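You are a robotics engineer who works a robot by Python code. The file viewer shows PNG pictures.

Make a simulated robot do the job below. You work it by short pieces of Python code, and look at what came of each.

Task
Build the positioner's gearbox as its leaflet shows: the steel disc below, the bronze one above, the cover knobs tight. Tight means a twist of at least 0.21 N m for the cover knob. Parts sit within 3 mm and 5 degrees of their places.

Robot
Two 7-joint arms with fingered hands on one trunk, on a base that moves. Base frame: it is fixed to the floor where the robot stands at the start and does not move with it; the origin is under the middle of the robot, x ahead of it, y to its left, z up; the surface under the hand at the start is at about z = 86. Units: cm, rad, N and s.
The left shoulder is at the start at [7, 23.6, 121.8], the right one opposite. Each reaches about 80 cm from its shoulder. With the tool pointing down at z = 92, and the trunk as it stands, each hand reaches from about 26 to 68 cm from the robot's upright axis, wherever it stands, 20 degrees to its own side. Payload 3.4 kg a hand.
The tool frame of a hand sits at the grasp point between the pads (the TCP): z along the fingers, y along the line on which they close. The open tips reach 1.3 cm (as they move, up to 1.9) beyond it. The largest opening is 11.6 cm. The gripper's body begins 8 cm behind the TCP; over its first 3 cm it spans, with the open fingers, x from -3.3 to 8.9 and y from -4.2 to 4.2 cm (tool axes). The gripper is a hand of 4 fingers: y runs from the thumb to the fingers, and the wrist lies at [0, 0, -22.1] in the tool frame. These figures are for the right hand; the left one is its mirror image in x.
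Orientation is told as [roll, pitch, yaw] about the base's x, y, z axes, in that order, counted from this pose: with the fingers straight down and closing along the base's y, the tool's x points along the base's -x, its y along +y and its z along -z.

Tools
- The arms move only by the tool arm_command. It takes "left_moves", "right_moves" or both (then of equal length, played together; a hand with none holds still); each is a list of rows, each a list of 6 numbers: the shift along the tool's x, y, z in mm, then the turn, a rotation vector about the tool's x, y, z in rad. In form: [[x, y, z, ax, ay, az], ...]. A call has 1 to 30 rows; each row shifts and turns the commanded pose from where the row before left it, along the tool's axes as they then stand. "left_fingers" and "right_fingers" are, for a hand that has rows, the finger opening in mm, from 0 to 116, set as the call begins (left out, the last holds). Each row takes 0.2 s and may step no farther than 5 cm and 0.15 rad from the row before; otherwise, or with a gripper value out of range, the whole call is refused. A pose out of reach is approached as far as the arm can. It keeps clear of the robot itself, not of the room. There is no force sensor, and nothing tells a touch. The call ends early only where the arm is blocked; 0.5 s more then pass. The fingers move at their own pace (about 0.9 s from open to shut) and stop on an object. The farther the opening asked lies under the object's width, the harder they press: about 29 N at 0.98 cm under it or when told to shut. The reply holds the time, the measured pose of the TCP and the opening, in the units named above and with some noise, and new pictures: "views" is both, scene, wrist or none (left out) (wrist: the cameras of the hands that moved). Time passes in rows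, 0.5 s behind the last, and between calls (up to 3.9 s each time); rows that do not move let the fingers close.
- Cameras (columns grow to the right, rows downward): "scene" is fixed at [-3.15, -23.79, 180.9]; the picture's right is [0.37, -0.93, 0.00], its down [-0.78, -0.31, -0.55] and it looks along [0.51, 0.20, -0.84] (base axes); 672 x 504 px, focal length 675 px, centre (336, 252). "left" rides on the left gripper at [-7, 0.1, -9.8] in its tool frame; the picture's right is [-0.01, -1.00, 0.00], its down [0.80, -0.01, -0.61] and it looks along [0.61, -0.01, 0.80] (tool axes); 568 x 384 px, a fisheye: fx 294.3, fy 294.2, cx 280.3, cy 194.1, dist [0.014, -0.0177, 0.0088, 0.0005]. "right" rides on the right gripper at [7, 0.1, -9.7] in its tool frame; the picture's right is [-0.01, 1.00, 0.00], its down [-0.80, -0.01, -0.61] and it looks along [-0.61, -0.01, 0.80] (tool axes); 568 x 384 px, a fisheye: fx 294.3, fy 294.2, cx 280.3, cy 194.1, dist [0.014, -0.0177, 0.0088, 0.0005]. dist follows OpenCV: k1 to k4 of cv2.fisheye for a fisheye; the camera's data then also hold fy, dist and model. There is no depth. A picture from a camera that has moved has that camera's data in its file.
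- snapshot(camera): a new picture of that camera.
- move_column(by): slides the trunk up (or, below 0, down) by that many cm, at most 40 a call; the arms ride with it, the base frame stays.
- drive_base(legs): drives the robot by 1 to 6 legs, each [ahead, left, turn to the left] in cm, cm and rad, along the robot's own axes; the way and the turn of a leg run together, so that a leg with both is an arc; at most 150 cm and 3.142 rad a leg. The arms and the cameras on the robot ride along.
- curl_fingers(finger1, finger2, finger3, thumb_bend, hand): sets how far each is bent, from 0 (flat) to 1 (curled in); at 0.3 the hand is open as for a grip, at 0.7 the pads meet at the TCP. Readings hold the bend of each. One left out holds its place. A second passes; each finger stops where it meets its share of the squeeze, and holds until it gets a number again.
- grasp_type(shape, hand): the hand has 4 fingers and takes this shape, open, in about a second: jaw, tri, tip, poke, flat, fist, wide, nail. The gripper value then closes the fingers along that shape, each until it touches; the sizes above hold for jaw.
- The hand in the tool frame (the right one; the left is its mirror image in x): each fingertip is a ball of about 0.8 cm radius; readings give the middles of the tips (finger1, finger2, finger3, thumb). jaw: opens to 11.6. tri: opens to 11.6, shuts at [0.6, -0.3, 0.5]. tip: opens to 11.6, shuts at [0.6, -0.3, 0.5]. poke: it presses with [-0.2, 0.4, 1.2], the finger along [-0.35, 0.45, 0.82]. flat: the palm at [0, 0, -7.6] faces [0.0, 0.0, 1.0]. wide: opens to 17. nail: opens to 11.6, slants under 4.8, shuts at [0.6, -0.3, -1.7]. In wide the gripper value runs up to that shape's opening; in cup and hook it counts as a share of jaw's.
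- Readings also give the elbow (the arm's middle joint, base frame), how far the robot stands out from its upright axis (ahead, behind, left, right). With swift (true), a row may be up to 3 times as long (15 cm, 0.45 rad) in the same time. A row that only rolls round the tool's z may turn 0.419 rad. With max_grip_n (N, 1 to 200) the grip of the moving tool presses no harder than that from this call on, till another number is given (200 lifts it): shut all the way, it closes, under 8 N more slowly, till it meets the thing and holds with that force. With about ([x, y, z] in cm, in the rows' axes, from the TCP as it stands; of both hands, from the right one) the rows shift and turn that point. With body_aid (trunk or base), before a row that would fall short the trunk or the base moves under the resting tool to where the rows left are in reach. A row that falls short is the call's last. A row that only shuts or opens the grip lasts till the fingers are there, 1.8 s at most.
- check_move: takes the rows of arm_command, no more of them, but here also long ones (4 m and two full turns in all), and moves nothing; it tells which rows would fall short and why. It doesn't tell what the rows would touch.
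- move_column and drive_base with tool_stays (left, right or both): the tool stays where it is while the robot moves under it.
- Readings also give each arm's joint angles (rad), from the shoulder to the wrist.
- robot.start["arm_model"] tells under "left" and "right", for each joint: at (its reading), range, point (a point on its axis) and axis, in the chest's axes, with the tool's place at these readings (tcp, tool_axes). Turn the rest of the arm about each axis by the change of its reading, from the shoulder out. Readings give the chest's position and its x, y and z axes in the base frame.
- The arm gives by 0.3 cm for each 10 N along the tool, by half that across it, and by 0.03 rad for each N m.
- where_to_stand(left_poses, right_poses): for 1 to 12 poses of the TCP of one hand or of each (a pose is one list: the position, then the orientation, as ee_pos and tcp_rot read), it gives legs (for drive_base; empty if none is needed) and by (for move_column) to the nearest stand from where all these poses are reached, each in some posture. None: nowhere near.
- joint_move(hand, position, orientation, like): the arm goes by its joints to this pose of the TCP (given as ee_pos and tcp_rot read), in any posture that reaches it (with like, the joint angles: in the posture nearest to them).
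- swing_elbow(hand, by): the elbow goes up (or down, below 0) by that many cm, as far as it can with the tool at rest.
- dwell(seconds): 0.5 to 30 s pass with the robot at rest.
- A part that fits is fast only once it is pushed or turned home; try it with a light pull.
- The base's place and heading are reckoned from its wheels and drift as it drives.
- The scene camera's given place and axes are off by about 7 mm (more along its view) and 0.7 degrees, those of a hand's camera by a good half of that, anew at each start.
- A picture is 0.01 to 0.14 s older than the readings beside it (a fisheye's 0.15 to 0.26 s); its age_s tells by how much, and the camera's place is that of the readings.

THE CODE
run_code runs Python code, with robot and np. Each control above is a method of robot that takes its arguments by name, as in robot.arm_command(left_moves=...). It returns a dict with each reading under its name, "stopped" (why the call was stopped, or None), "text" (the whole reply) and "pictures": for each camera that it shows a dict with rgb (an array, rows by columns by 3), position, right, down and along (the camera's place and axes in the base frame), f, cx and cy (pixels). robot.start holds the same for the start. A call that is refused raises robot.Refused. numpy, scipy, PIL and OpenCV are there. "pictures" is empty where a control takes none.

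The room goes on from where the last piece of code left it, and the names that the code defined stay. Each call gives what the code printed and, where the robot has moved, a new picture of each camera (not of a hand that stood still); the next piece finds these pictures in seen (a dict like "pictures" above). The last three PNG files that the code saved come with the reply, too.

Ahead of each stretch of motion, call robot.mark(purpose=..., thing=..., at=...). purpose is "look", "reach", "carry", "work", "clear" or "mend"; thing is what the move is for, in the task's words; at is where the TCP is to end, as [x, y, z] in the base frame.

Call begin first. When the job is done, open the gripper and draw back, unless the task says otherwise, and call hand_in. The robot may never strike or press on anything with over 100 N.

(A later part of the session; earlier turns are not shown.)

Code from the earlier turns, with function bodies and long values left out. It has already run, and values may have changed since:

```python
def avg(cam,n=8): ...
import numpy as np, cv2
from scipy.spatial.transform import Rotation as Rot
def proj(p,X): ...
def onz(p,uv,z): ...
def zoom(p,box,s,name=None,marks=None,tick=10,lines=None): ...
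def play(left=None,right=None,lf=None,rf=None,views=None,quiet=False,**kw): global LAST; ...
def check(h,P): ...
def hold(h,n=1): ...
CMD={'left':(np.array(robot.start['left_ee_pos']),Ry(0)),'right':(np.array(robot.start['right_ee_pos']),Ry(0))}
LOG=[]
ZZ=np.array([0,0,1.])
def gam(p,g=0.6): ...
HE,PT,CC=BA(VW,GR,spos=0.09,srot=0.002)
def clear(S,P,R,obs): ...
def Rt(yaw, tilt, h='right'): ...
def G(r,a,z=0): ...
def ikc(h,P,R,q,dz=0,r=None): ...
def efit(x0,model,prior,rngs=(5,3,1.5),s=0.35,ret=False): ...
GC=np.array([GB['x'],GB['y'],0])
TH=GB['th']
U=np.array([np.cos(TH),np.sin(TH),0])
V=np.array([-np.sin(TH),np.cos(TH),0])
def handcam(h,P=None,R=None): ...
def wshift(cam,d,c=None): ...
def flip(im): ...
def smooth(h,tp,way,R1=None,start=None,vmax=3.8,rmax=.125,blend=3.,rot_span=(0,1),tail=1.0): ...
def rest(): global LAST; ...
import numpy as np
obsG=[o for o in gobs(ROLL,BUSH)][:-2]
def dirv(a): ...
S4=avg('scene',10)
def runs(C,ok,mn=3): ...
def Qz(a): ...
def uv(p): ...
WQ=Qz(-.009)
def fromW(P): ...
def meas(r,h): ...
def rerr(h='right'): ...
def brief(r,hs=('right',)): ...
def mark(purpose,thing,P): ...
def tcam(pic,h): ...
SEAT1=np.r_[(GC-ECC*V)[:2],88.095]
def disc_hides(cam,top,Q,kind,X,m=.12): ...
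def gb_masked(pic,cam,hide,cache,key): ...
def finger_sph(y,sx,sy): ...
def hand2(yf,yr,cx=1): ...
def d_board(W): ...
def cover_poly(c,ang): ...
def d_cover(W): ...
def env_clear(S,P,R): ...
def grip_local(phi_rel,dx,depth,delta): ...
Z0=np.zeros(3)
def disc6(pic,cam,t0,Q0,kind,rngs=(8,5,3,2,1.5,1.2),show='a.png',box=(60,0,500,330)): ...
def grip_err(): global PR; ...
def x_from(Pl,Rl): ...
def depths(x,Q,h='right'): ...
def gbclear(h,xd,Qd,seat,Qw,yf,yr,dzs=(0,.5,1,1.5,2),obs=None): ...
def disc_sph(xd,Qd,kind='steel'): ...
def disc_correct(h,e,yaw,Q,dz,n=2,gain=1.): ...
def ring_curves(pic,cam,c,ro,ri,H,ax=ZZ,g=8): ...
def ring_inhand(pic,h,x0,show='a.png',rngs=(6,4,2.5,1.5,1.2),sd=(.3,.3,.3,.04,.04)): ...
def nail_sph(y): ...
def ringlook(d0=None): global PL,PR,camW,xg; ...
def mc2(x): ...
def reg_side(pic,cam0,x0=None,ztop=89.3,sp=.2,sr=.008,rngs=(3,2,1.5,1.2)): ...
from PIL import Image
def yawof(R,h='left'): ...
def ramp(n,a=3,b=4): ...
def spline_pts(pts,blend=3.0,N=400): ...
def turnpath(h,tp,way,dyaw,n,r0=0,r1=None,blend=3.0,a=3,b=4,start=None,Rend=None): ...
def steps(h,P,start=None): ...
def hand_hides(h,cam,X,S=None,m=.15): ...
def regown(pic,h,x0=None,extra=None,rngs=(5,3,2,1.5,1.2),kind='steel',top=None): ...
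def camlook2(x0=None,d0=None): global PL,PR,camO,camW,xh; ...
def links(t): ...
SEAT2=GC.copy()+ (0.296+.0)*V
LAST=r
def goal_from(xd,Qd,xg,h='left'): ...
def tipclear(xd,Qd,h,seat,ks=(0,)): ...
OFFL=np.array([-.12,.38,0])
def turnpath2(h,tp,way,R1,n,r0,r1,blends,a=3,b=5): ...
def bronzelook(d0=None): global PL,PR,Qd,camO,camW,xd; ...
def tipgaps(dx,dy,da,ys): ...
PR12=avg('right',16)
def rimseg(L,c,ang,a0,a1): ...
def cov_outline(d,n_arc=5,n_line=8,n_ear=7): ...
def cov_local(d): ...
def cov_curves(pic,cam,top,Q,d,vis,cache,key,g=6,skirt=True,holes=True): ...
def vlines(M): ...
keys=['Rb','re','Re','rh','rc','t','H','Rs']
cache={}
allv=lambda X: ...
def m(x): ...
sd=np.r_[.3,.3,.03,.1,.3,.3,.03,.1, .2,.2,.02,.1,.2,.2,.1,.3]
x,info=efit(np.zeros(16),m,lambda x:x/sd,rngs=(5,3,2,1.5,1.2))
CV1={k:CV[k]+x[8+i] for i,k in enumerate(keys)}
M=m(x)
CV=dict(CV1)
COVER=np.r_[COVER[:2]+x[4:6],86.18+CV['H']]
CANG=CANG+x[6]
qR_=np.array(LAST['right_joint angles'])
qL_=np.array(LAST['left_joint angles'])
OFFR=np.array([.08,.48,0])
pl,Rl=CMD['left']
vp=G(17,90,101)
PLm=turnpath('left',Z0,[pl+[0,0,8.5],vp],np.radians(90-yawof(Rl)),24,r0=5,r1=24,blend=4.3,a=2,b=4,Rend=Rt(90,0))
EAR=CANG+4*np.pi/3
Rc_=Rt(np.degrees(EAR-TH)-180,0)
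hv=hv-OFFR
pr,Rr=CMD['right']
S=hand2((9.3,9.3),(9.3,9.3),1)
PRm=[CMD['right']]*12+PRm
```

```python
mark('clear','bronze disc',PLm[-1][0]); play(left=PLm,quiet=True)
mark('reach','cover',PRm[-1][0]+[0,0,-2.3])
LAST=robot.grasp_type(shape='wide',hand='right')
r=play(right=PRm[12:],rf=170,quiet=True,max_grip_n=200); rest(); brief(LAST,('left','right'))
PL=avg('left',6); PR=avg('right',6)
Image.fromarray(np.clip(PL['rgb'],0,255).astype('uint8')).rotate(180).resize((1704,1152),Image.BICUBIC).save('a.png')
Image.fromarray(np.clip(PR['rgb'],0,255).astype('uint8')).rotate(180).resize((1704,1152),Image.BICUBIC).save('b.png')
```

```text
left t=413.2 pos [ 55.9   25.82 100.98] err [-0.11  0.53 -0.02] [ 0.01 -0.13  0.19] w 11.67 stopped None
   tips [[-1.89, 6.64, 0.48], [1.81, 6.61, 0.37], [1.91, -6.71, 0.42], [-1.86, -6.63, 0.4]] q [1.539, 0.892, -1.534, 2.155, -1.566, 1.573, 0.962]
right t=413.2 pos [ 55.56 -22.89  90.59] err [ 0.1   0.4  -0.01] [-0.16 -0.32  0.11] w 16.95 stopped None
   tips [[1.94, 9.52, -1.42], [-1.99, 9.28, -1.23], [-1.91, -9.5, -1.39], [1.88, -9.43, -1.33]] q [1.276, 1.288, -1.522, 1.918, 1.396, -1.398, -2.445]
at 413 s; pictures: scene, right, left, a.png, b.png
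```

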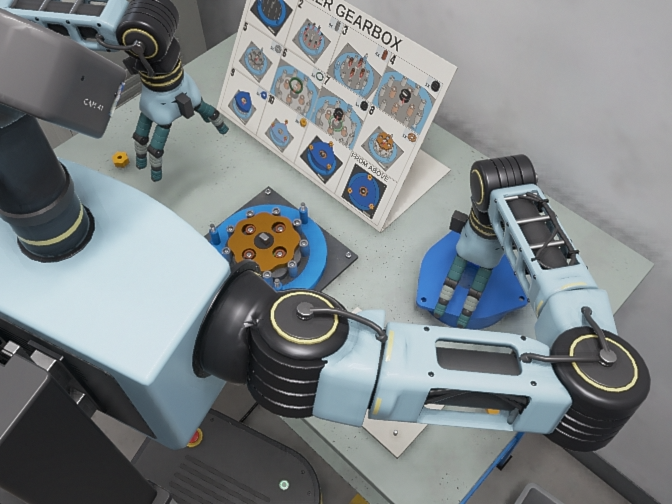

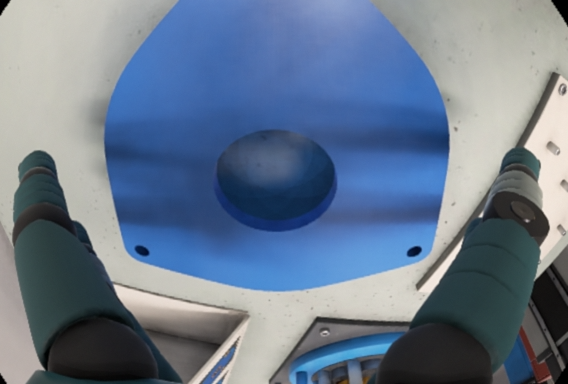

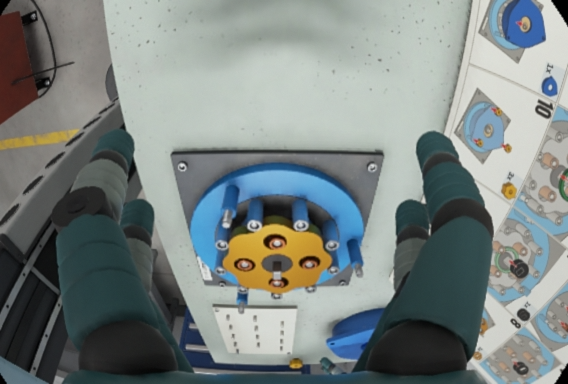

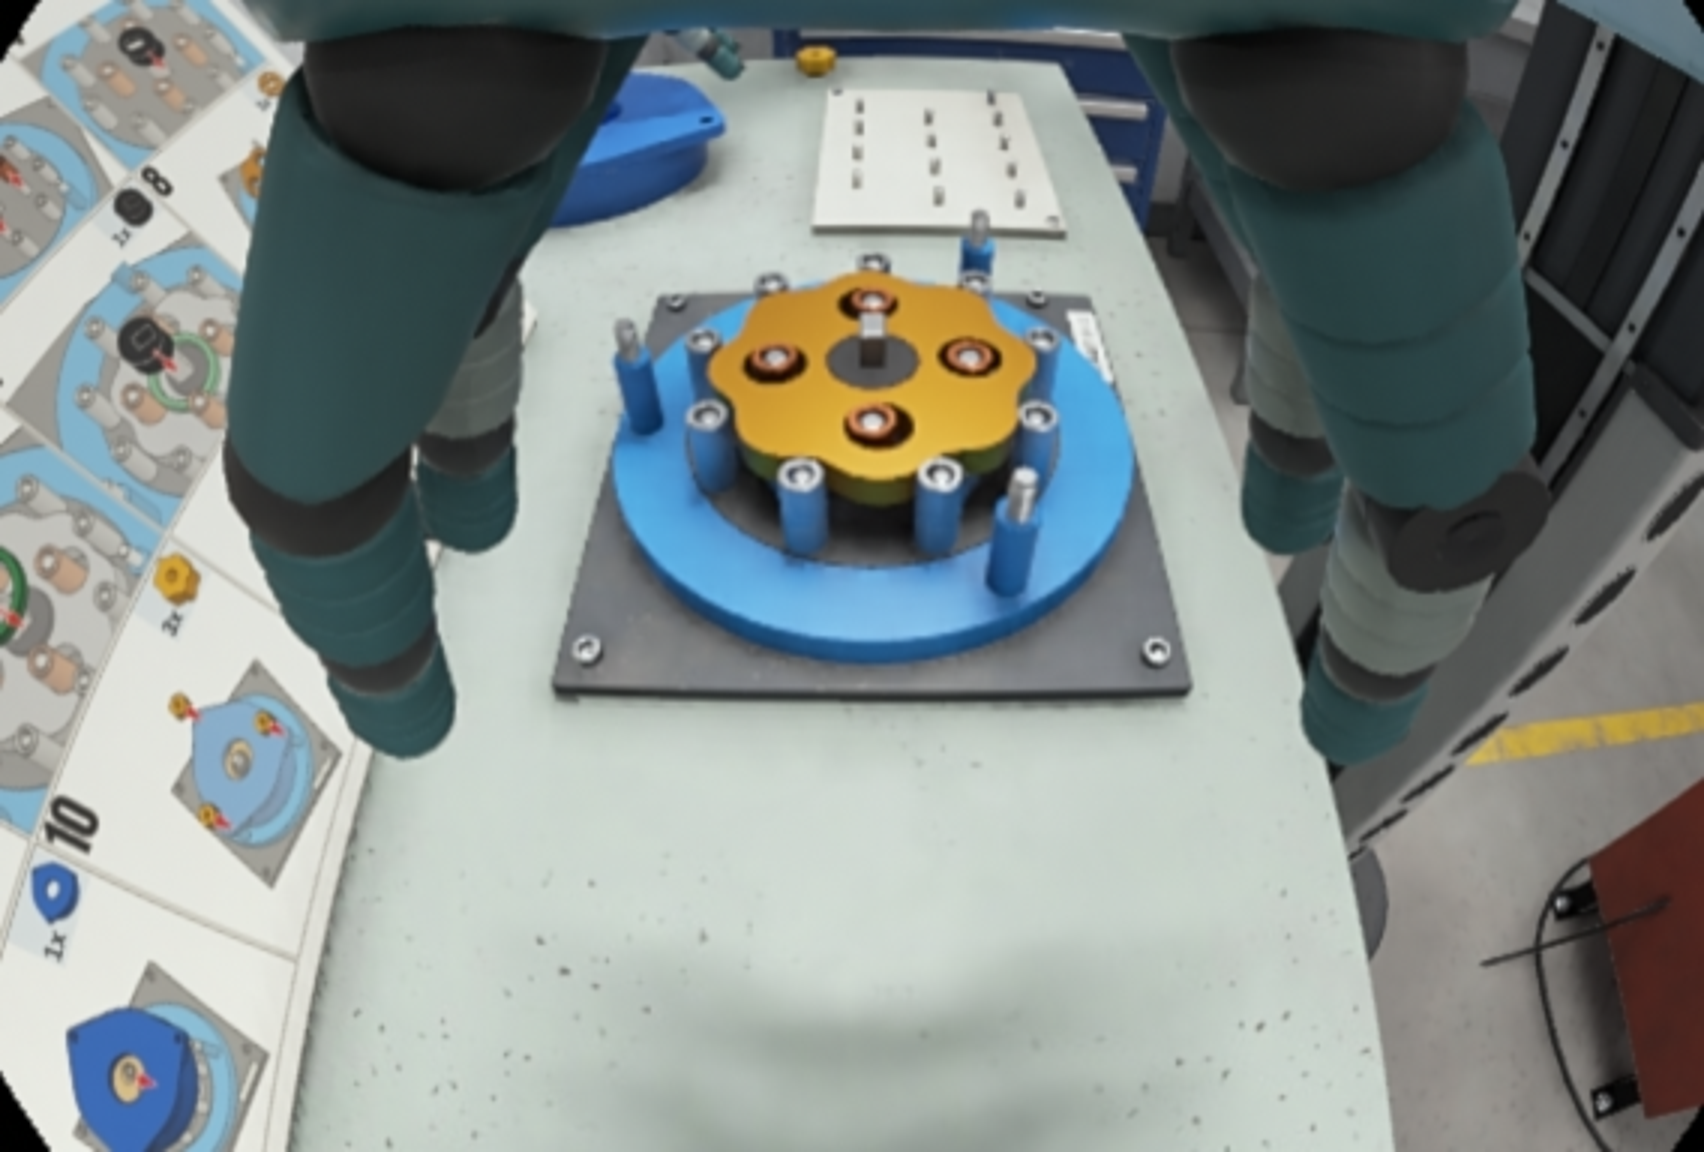

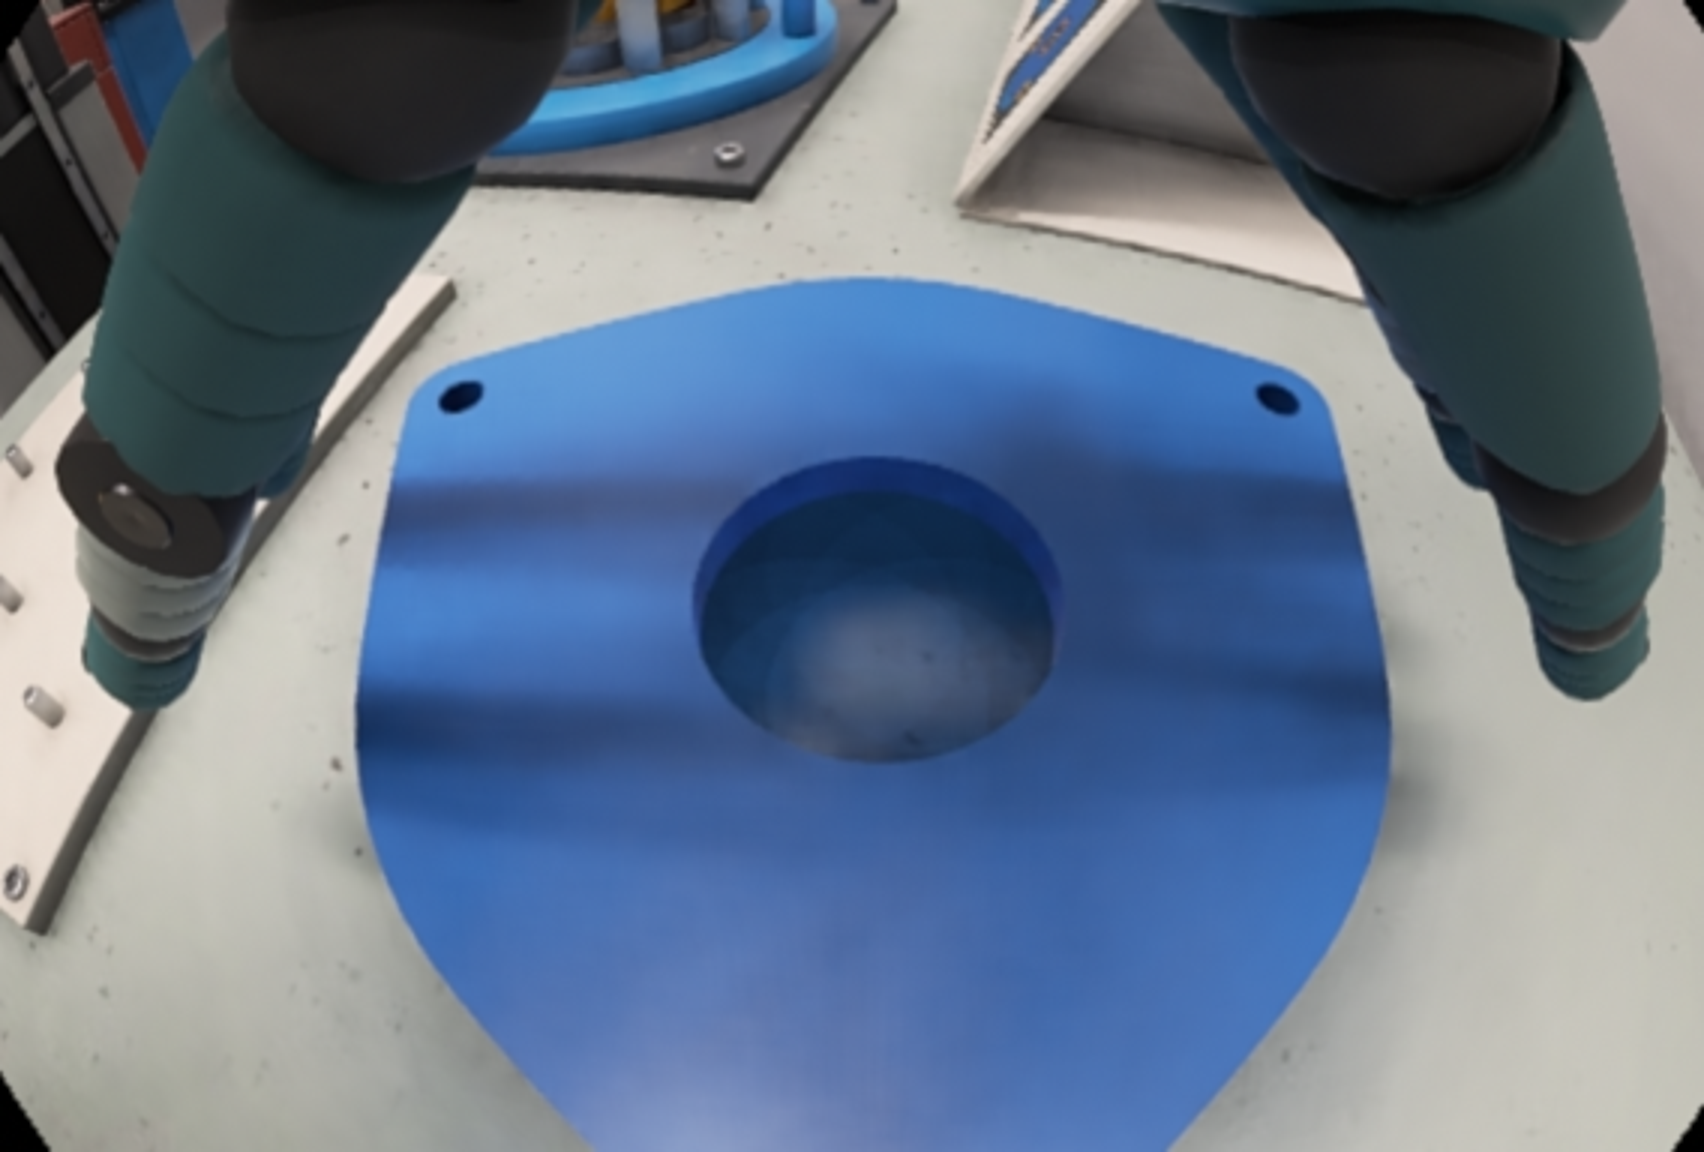

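```python
F3=np.diag([1.,-1,-1])
def Qx(x): return Rot.from_rotvec([x[3],x[4],0]).as_matrix()@Qz(x[5])@F3
def finger_vis(h,cam,Pf,Rf,m=.15):
    T=np.array(LAST[h+'_fingertips']); S=[]
    for t in T:
        sy=np.sign(t[1]); y=abs(t[1])
        if y<=6.6: S.append(finger_sph(y,t[0],sy))
        else:
            s0=finger_sph(6.6,t[0],1); b=np.array([2.75,-8.1]); a=np.arctan2(y-2.75,t[2]+8.1)-np.arctan2(3.85,8.62); d_=s0[:,1:3]-b
            s0[:,1]=sy*(b[0]+d_[:,0]*np.cos(a)+d_[:,1]*np.sin(a)); s0[:,2]=b[1]-d_[:,0]*np.sin(a)+d_[:,1]*np.cos(a); S.append(s0)
    S=np.vstack(S+[hand2((2,2),(2,2),1 if h=='right' else -1)[56:-3]]); W=Pf+S[:,:3]@Rf.T; o=np.asarray(cam['position']); keep=np.linalg.norm(W-o,axis=1)>S[:,3]+1.5; W=W[keep]; S=S[keep]
    def vis(X):
        d=X-o; L=np.linalg.norm(d,axis=1); d=d/L[:,None]; t=np.clip((W-o)@d.T,0,L[None]); dist=np.linalg.norm((W-o)[:,None]-t[...,None]*d[None],axis=2)
        return ~(dist<S[:,3:4]+m).any(0)
    return vis
def cov_inhand(pic,x0,h='right',show='a.png',rngs=(6,4,2.5,1.5,1.2),free=False):
    cam=tcam(pic,h); cache={}; x0=np.array(x0,float); vis=finger_vis(h,cam,np.zeros(3),np.eye(3)); ks=['Rb','re','rh','rc'] if free else []
    def m(x):
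        d=dict(CV); d.update({k:CV[k]+x[6+i] for i,k in enumerate(ks)}); return cov_curves(pic,cam,x[:3],Qx(x),d,vis,cache,0,g=4,skirt=False)
    x,info=efit(np.r_[x0,np.zeros(len(ks))],m,lambda x:np.r_[(x[:6]-x0)/np.array([.3,.3,.3,.03,.03,.05]),x[6:]/.05],rngs=rngs)
    if show: flip(zoom(pic,(40,0,528,330),3.3,lines=vlines(m(x)))).save(show)
    print('cover in hand',x[:3].round(3),np.degrees(x[3:6]).round(2),x[6:].round(3),info['n'],round(info['med'],2)); return x[:6],Qx(x)
xc,Qc=cov_inhand(PR,[-.5,0,.65,0,0,0],free=True)
xc,Qc=cov_inhand(PR,xc)
LC0=handcam('left',*meas(LAST,'left')); cache={}; BT=np.r_[SEAT2[:2],91.05]
hideL=lambda X:(disc_hides(LC0,BT,Qz(TH+.06),'bronze',X)&(X[:,2]<91.0))|(disc_hides(LC0,SEAT1+1.3*ZZ,Qz(TH),'steel',X)&(X[:,2]<89.4))
ml=lambda x:gb_masked(PL,wshift(LC0,x,GC+90*ZZ),hideL,cache,0)
xl,il=efit(np.zeros(6),ml,lambda x:np.r_[x[:3]/.25,x[3:]/.008],rngs=(4,3,2,1.5,1.2)); LCAM=wshift(LC0,xl,GC+90*ZZ); print(xl.round(3),il['n'],il['med'])
flip(zoom(dict(PL,rgb=gam(PL,.8)),(160,140,395,325),7,lines=vlines(ml(xl)))).save('b.png'); PLfree=PL
```

```text
cover in hand [-0.665 -0.02   0.743] [-0.29 -0.16  0.18] [-0.001  0.004  0.007  0.004] 119 0.09
cover in hand [-0.662 -0.019  0.743] [-0.29 -0.2   0.17] [] 119 0.1
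[ 0.015 -0.141 -0.031  0.003 -0.004 -0.002] 305 0.20015086553103384
at 413 s; pictures: a.png, b.png
```

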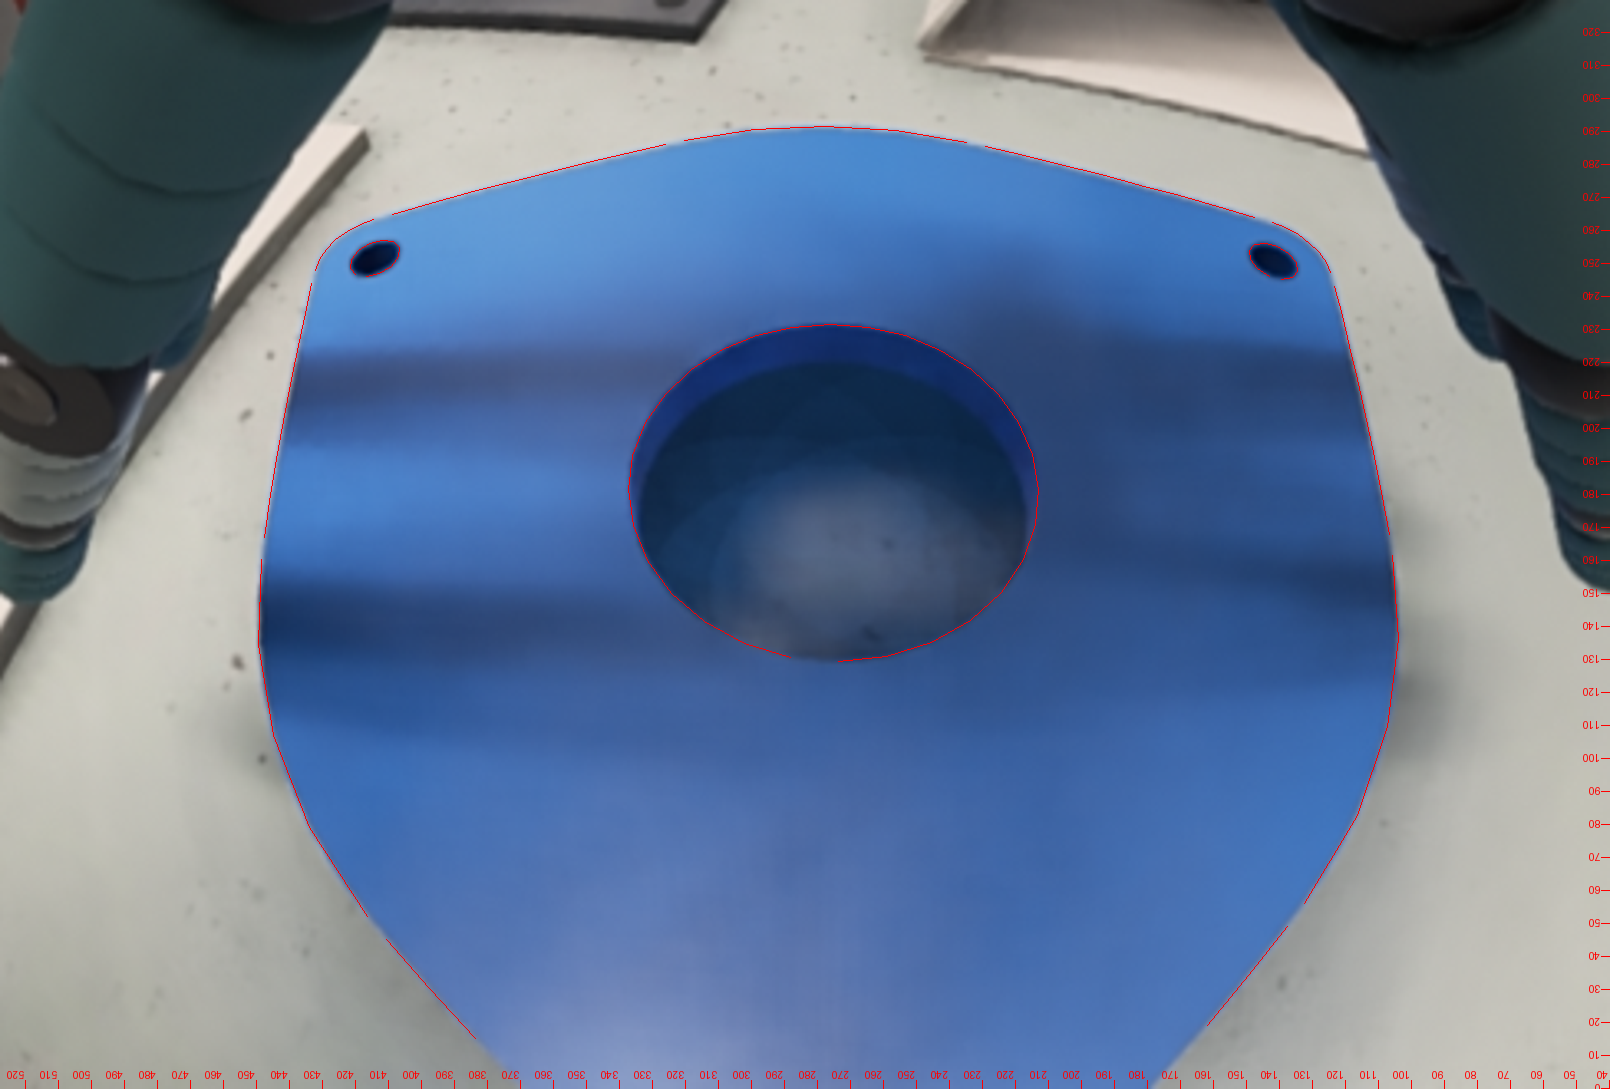

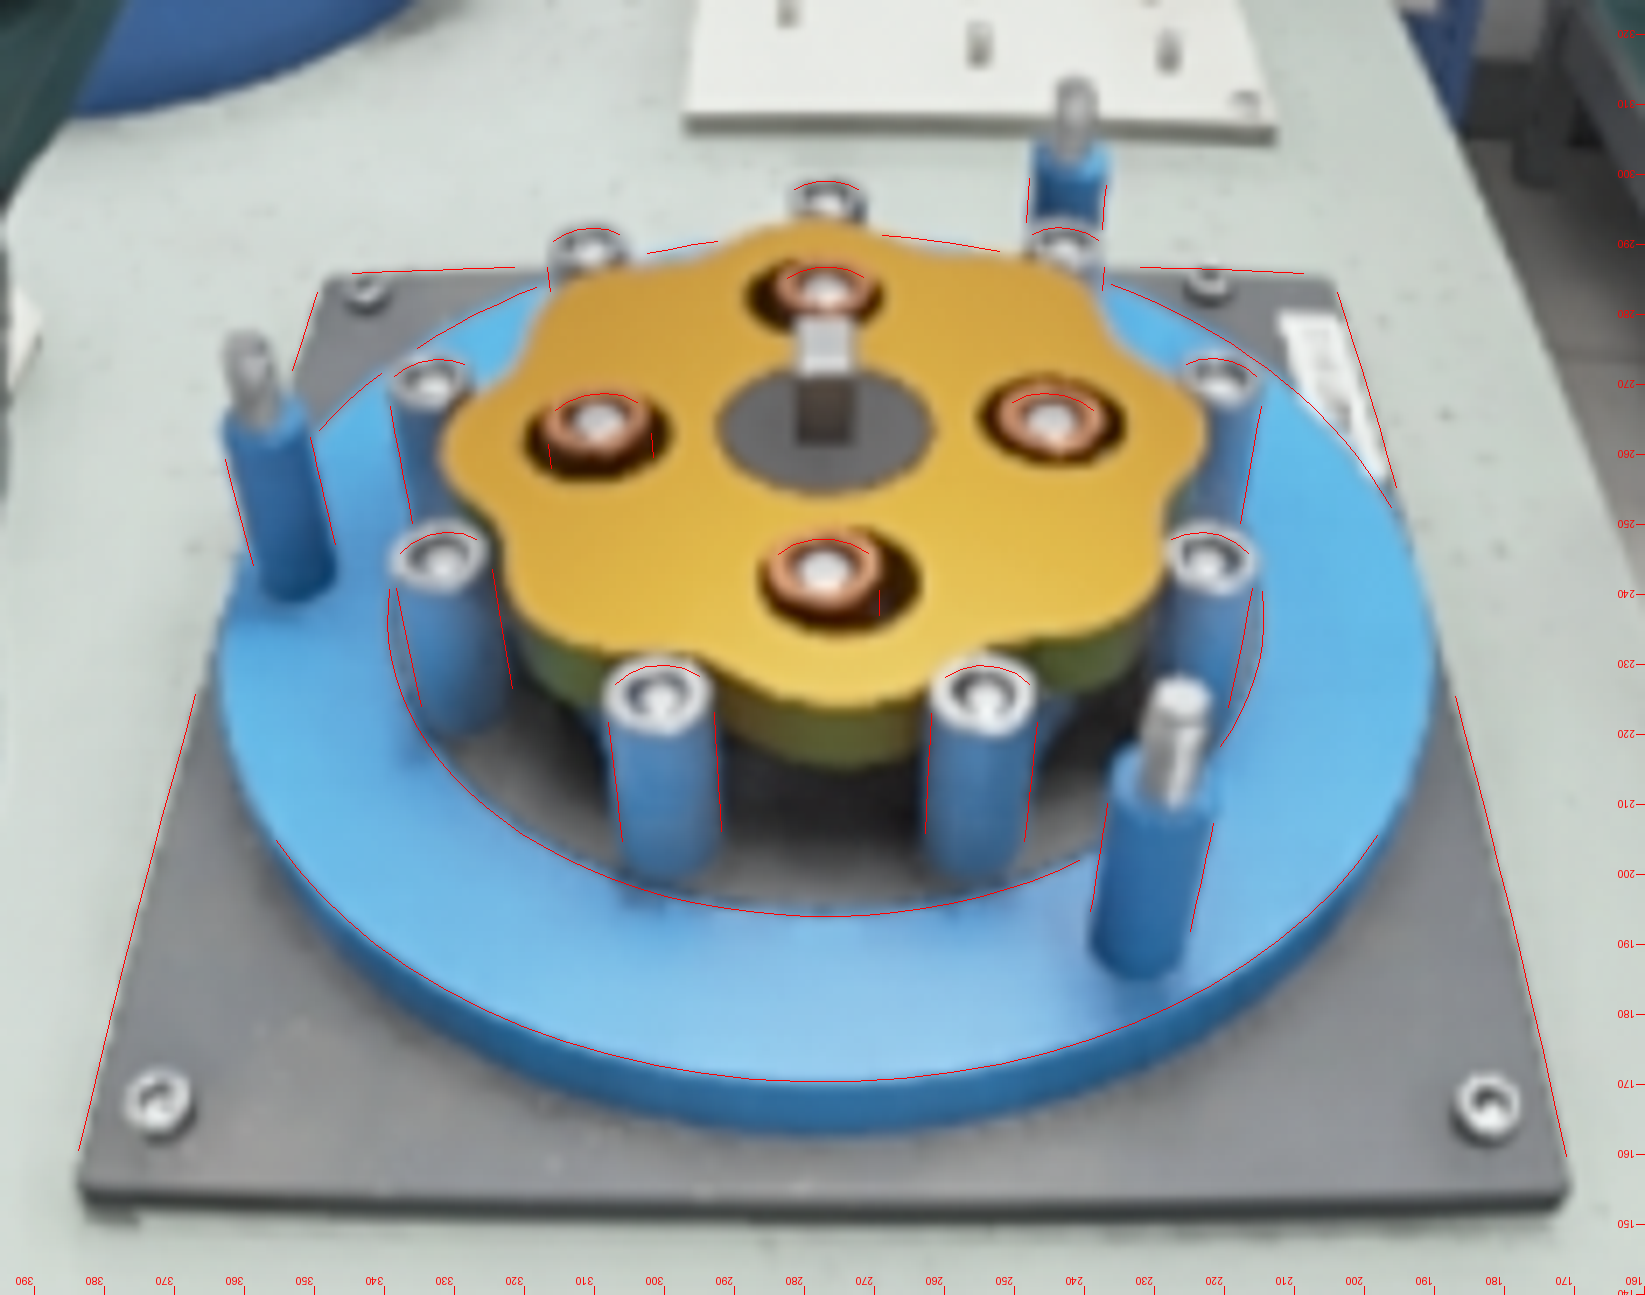

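```python
pg,Rg=goal_from(xc,Qc,np.array([-.6,0,-2.0,0,0,0]),'right'); print((pg-CMD['right'][0]).round(2),np.degrees(Rot.from_matrix(Rg@CMD['right'][1].T).as_rotvec()).round(2))
P=smooth('right',Z0,[pg],Rg,vmax=1.0)
r=play(right=P,quiet=True); print(r['right_fingertips'],rerr('right').round(2))
r=play(right=hold('right',2),rf=0,max_grip_n=200,quiet=True); rest(); brief(LAST)
PR=avg('right',5); xc,Qc=cov_inhand(PR,[-.6,0,-1.9,0,0,0],rngs=(10,7,4,2.5,1.5,1.2)); print('depths',depths(xc,Qc,'right'))
```

```text
[ 0.02  0.07 -2.75] [ 0.24  0.25 -0.17]
[[1.94, 9.52, -1.42], [-1.9, 9.43, -1.34], [-1.91, -9.5, -1.39], [1.88, -9.43, -1.33]] [ 0.16  0.35 -0.  ]
right t=416.4 pos [ 55.47 -22.81  88.08] err [-0.    0.41  0.23] [-0.1  -0.1  -0.12] w 16.07 stopped None
   tips [[1.94, 8.5, -0.68], [-1.95, 9.28, -1.24], [-1.88, -9.2, -1.15], [1.85, -8.66, -0.72]] q [1.229, 1.258, -1.543, 1.871, 1.372, -1.344, -2.445]
cover in hand [-0.584 -0.055 -1.831] [ 0.22 -0.03 -0.31] [] 72 0.1
depths [1.12 0.56 0.72 1.14]
at 416 s; pictures: scene, right, a.png
```

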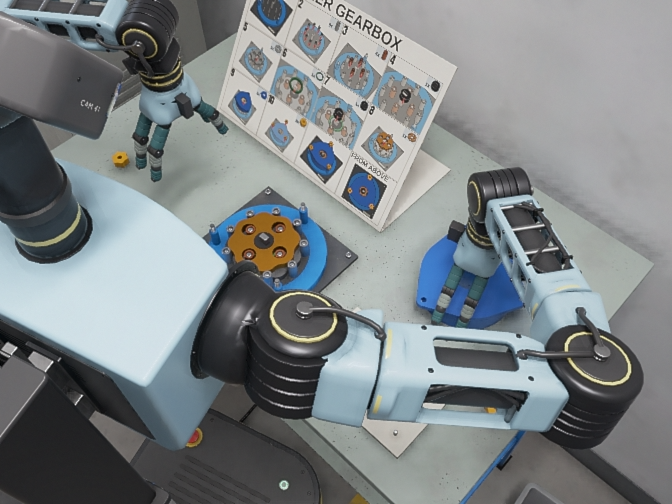

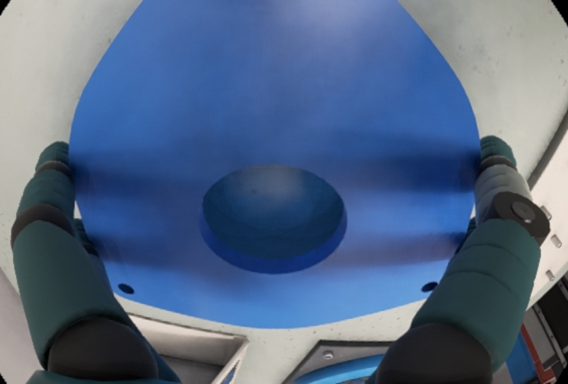

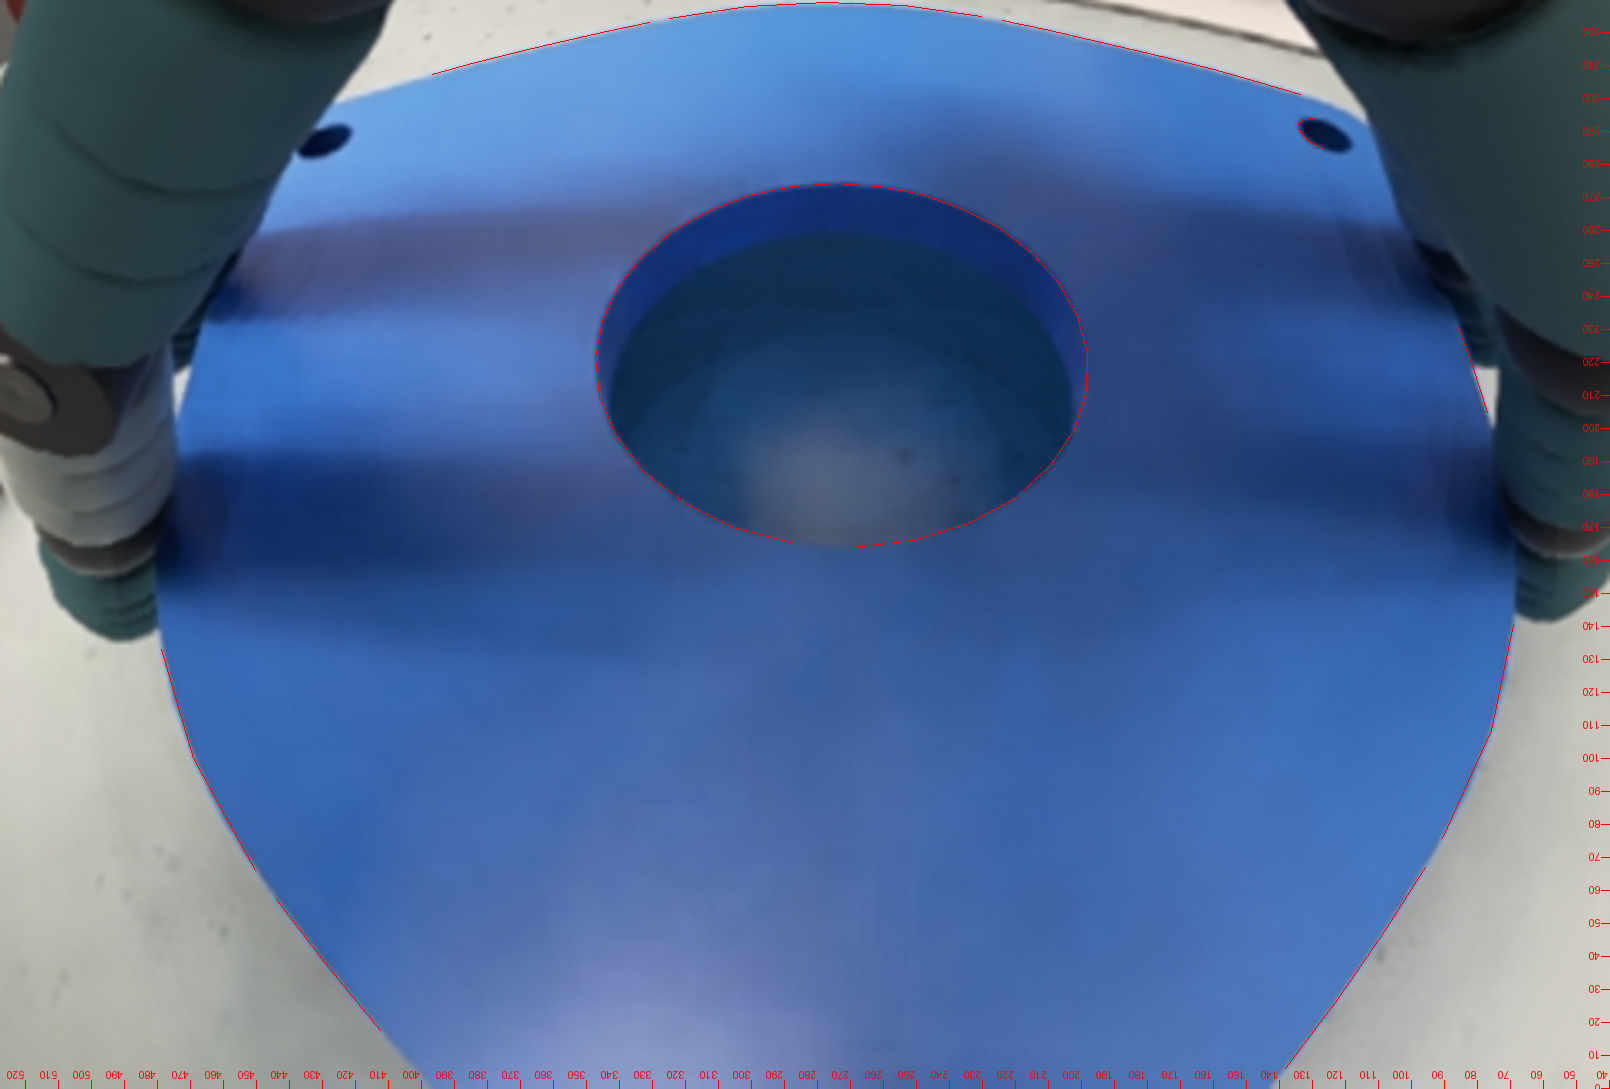

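```python
mark('carry','cover',np.r_[GC[:2],90.2])
P=smooth('right',Z0,[CMD['right'][0]+[0,0,1.1]],None,vmax=.35); print(len(P))
r=play(right=P,quiet=True); print(r['right_fingertips']); rest(); brief(LAST)
PR=avg('right',5); xc,Qc=cov_inhand(PR,xc,rngs=(12,8,5,2.5,1.5,1.2)); print('depths',depths(xc,Qc,'right'))
P_,R_=meas(LAST,'right'); print('cover top z',(P_+R_@xc[:3])[2])
PL=avg('left',6); flip(zoom(dict(PL,rgb=gam(PL,.8)),(310,295,400,375),12)).save('b.png')
```

```text
5
[[1.9, 7.94, -0.45], [-1.88, 8.7, -0.75], [-1.85, -8.76, -0.75], [1.87, -8.22, -0.51]]
right t=418.5 pos [ 55.55 -22.85  89.02] err [0.08 0.37 0.07] [-0.1 -0.1 -0. ] w 15.4 stopped None
   tips [[1.9, 7.95, -0.33], [-1.88, 8.73, -0.77], [-1.85, -8.76, -0.75], [1.87, -8.22, -0.51]] q [1.241, 1.269, -1.529, 1.888, 1.382, -1.368, -2.443]
cover in hand [-0.455 -0.035 -1.389] [-1.02 -6.57 -1.79] [] 33 0.16
depths [0.92 0.93 0.64 0.46]
cover top z 90.40929583561453
at 418 s; pictures: scene, right, a.png, b.png
```

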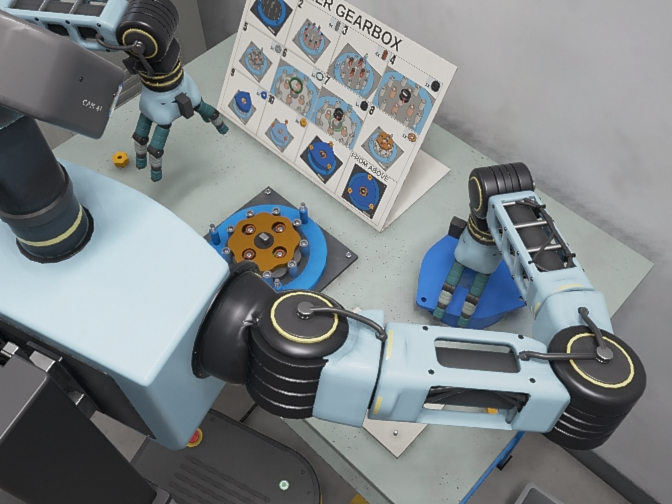

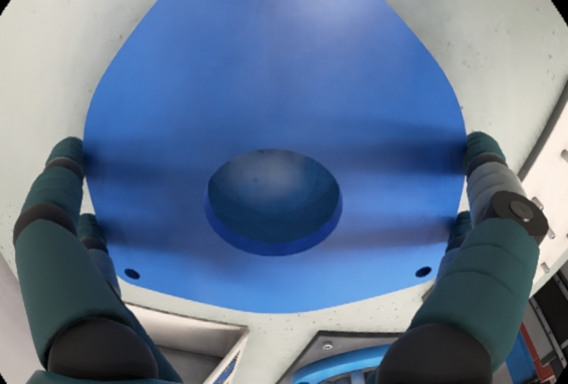

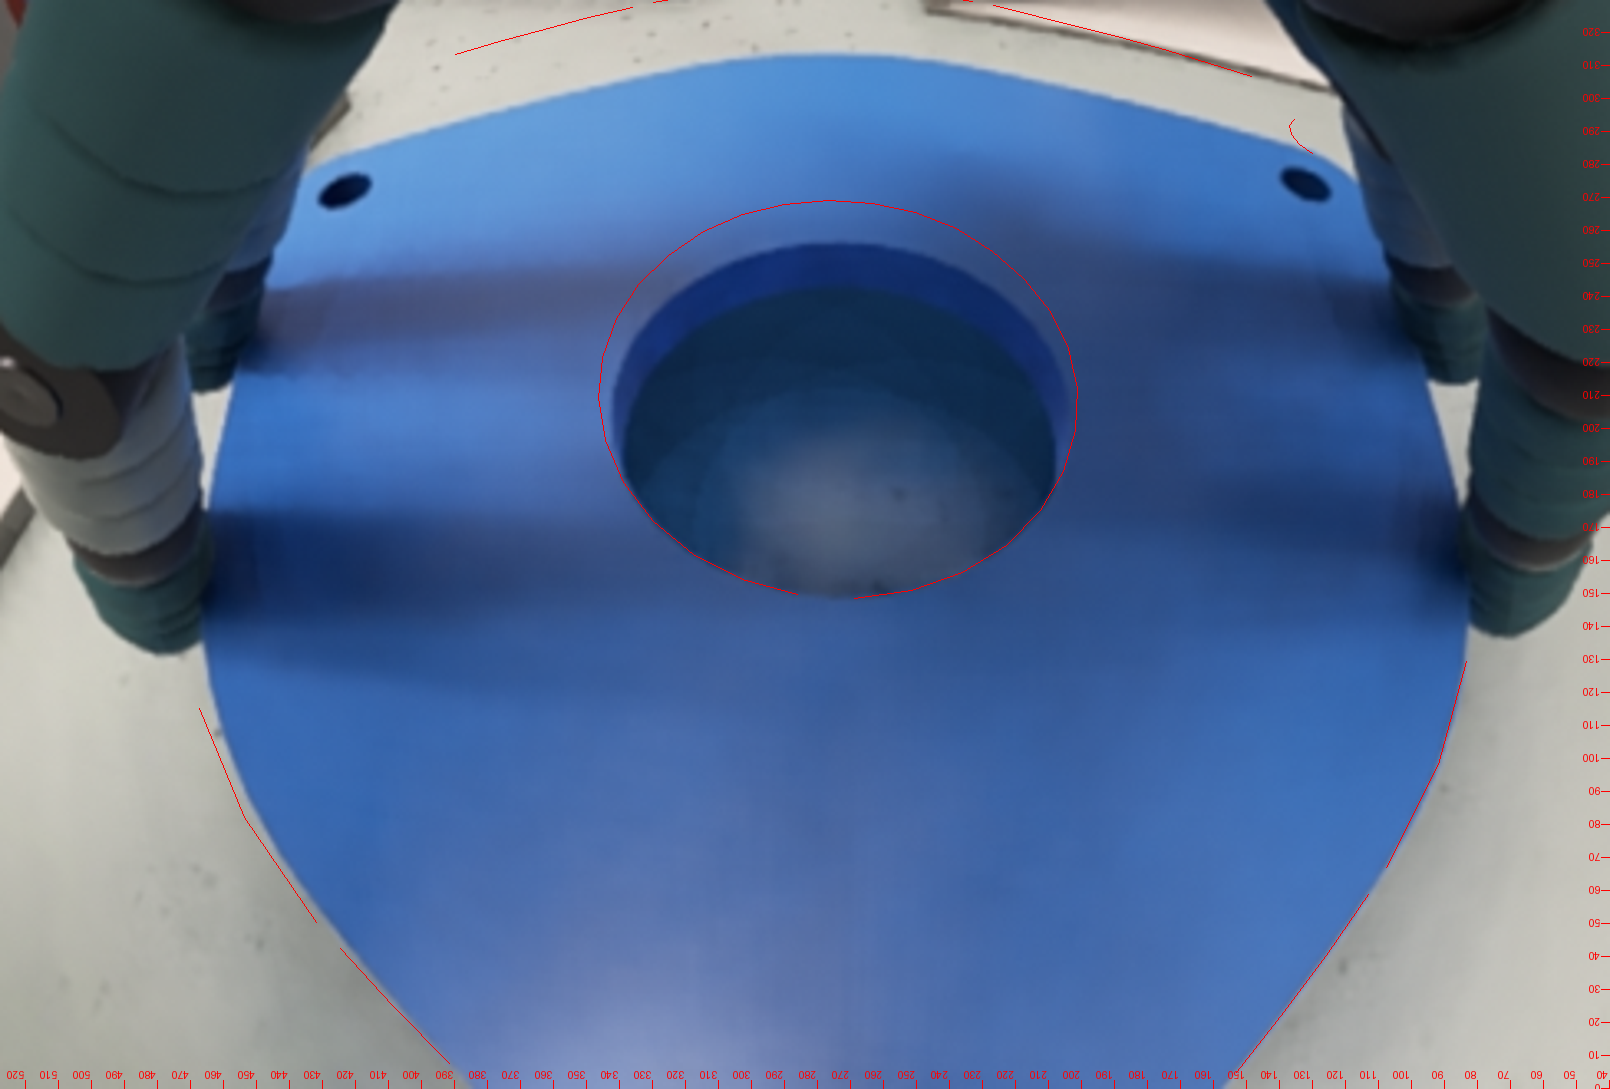

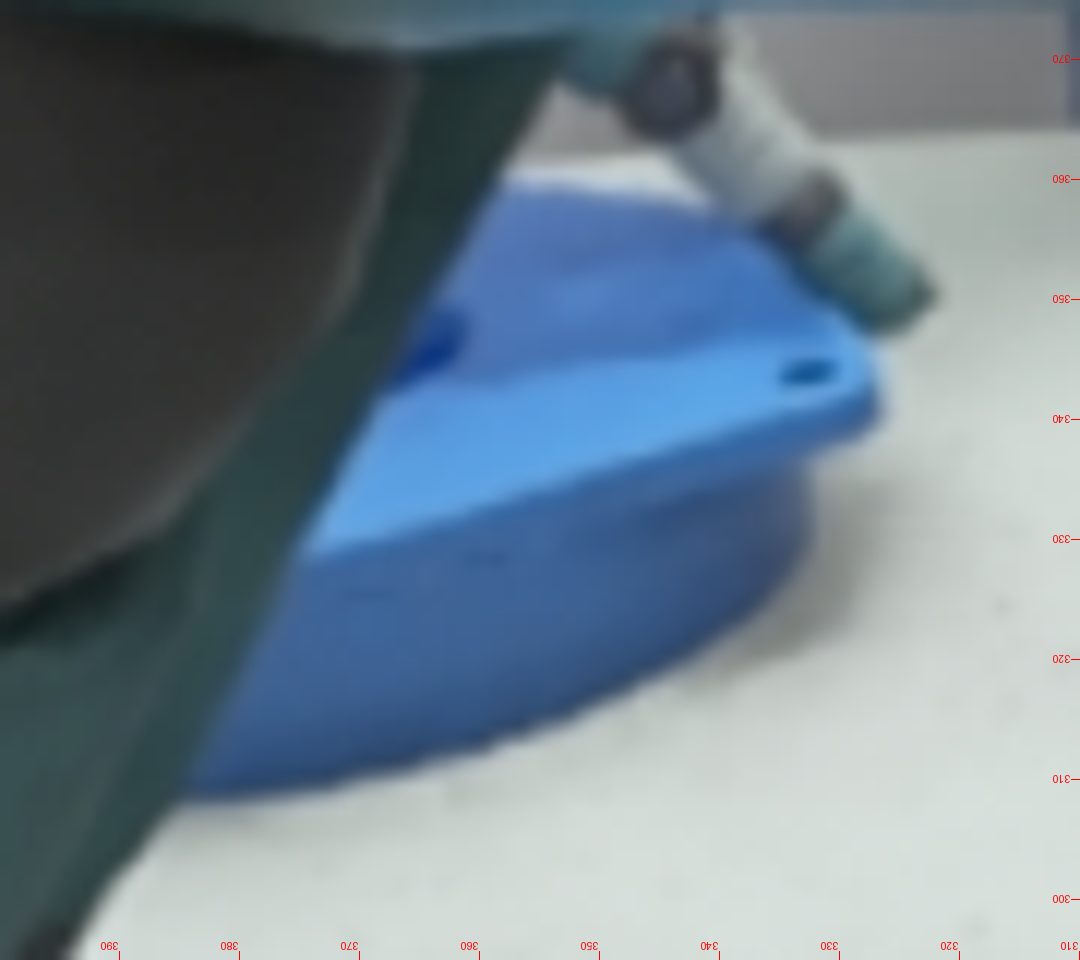

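```python
xc,Qc=cov_inhand(PR,[-.6,0,-.9,0,0,0],rngs=(10,7,4,2.5,1.5,1.2)); print('depths',depths(xc,Qc,'right'))
P_,R_=meas(LAST,'right'); CTOP=P_+R_@xc[:3]; CQ=R_@Qc; print(CTOP,np.degrees(np.arctan2(CQ[:,0]@V,CQ[:,0]@U)))
print([ (r['right_bend'],r['right_fingertips'][0]) for r in LOG[-4:]])
def cover_sdf(X):
    "X in the cover's frame (x toward an ear, z up, top face at 0)"
    r=np.hypot(X[:,0],X[:,1]); hull=np.vstack(cov_outline(CV))[:,:2].astype(np.float32)
    dh=-np.array([cv2.pointPolygonTest(hull,(float(a),float(b)),True) for a,b in X[:,:2]])
    def box(dr,z0,z1):
        dz=np.maximum(X[:,2]-z1,z0-X[:,2]); return np.hypot(np.maximum(dr,0),np.maximum(dz,0))+np.minimum(np.maximum(dr,dz),0)
    return np.minimum(box(np.maximum(dh,CV['rc']-r),-CV['t'],0),box(np.maximum(r-CV['Rs'],7.1-r),-CV['H'],0))
def fing(y,x,sy,n=True):
    if y<=6.6: s0=finger_sph(y,x,sy)
    else:
        s0=finger_sph(6.6,x,1); b=np.array([2.75,-8.1]); a=np.arcsin((y-2.75)/9.44)-np.arctan2(3.85,8.62); d_=s0[:,1:3]-b
        s0[:,1]=sy*(b[0]+d_[:,0]*np.cos(a)+d_[:,1]*np.sin(a)); s0[:,2]=b[1]-d_[:,0]*np.sin(a)+d_[:,1]*np.cos(a)
    k=np.linspace(0,1,12)[:,None]; e_=s0[0]+(s0[4]-s0[0])*k; e_[:,3]=.8
    return np.vstack([e_,s0[5:]])
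def hookpose(th_i=15.5,ri=2.06,depth=1.1,yi=3.15,t=6,rho=4):
    "tool pose in the cover's frame; the grip lies toward 180 degrees"
    ey=dirv(np.radians(180-th_i)); ex=dirv(np.radians(270-th_i)); R=np.c_[ex,ey,-ZZ]@Rot.from_euler('YX',np.radians([t,rho])).as_matrix()
    return np.array([-ri,0,-depth])-R@np.array([-1.9,-yi,.52]),R
Ph,Rh=hookpose(); print(np.linalg.det(Rh))
def gap(y,x,sy,P=Ph,R=Rh): S=fing(y,x,sy); return (cover_sdf(P+S[:,:3]@R.T)-S[:,3]).min()
for nm,x_,sy,ys in(('f1',1.9,1,(3,2.6,2.2,2,1.8,1.6)),('f2',-1.9,1,(4.2,3.9,3.5,3.3,3.1,2.9)),('f3',-1.9,-1,(4,3.75,3.5,3.35,3.15,2.9)),('th',1.9,-1,(9.45,))):
    print(nm,[(y,round(gap(y,x_,sy),2)) for y in ys],(Ph+Rh@np.array([x_,sy*ys[-2 if len(ys)>1 else 0],.52 if len(ys)>1 else -1.35])).round(2))
# the inner finger against the shaft when the cover is 0.9 over its seat
for y in(3.15,3.4,3.55,3.7):
    S=fing(y,-1.9,-1); W=Ph+S[:,:3]@Rh.T+[0,0,92.08+.9]; d_=np.abs(W-[0,0,90])-[.44,.69,2.45]; print(y,'shaft',(np.linalg.norm(np.maximum(d_,0),axis=1)-S[:,3]).min().round(2),'r',np.hypot(*W[0,:2]).round(2),'bottom',(W[0,2]-.8).round(2))
```

```text
cover in hand [-0.605 -0.057 -0.857] [ 0.22  0.05 -0.24] [] 87 0.1
depths [0.5  0.05 0.14 0.38]
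[ 55.70258156 -22.259279    89.87818071] -75.6408108893209
[([0.0, 0.0, 0.0, 0.0], [1.94, 9.52, -1.42]), ([0.0, 0.0, 0.0, 0.0], [1.94, 9.52, -1.42]), ([0.09, 0.0, 0.0, 0.23], [1.94, 8.5, -0.68]), ([0.15, 0.06, 0.05, 0.31], [1.9, 7.94, -0.45])]
0.9999999999999999
f1 [(3, np.float64(0.81)), (2.6, np.float64(0.46)), (2.2, np.float64(0.11)), (2, np.float64(-0.06)), (1.8, np.float64(-0.23)), (1.6, np.float64(-0.4))] [-7.84 -2.36 -1.05]
f2 [(4.2, np.float64(0.92)), (3.9, np.float64(0.62)), (3.5, np.float64(0.22)), (3.3, np.float64(0.02)), (3.1, np.float64(-0.17)), (2.9, np.float64(-0.37))] [-8.08  1.62 -1.53]
f3 [(4, np.float64(0.56)), (3.75, np.float64(0.34)), (3.5, np.float64(0.12)), (3.35, np.float64(-0.01)), (3.15, np.float64(-0.18)), (2.9, np.float64(-0.4))] [-2.06  0.   -1.1 ]
th [(9.45, np.float64(0.89))] [ 2.92 -5.05  1.59]
3.15 shaft 0.53 r 2.06 bottom 91.08
3.4 shaft 0.34 r 1.82 bottom 91.1
3.55 shaft 0.23 r 1.68 bottom 91.11
3.7 shaft 0.11 r 1.54 bottom 91.12
at 418 s; pictures: a.png
```

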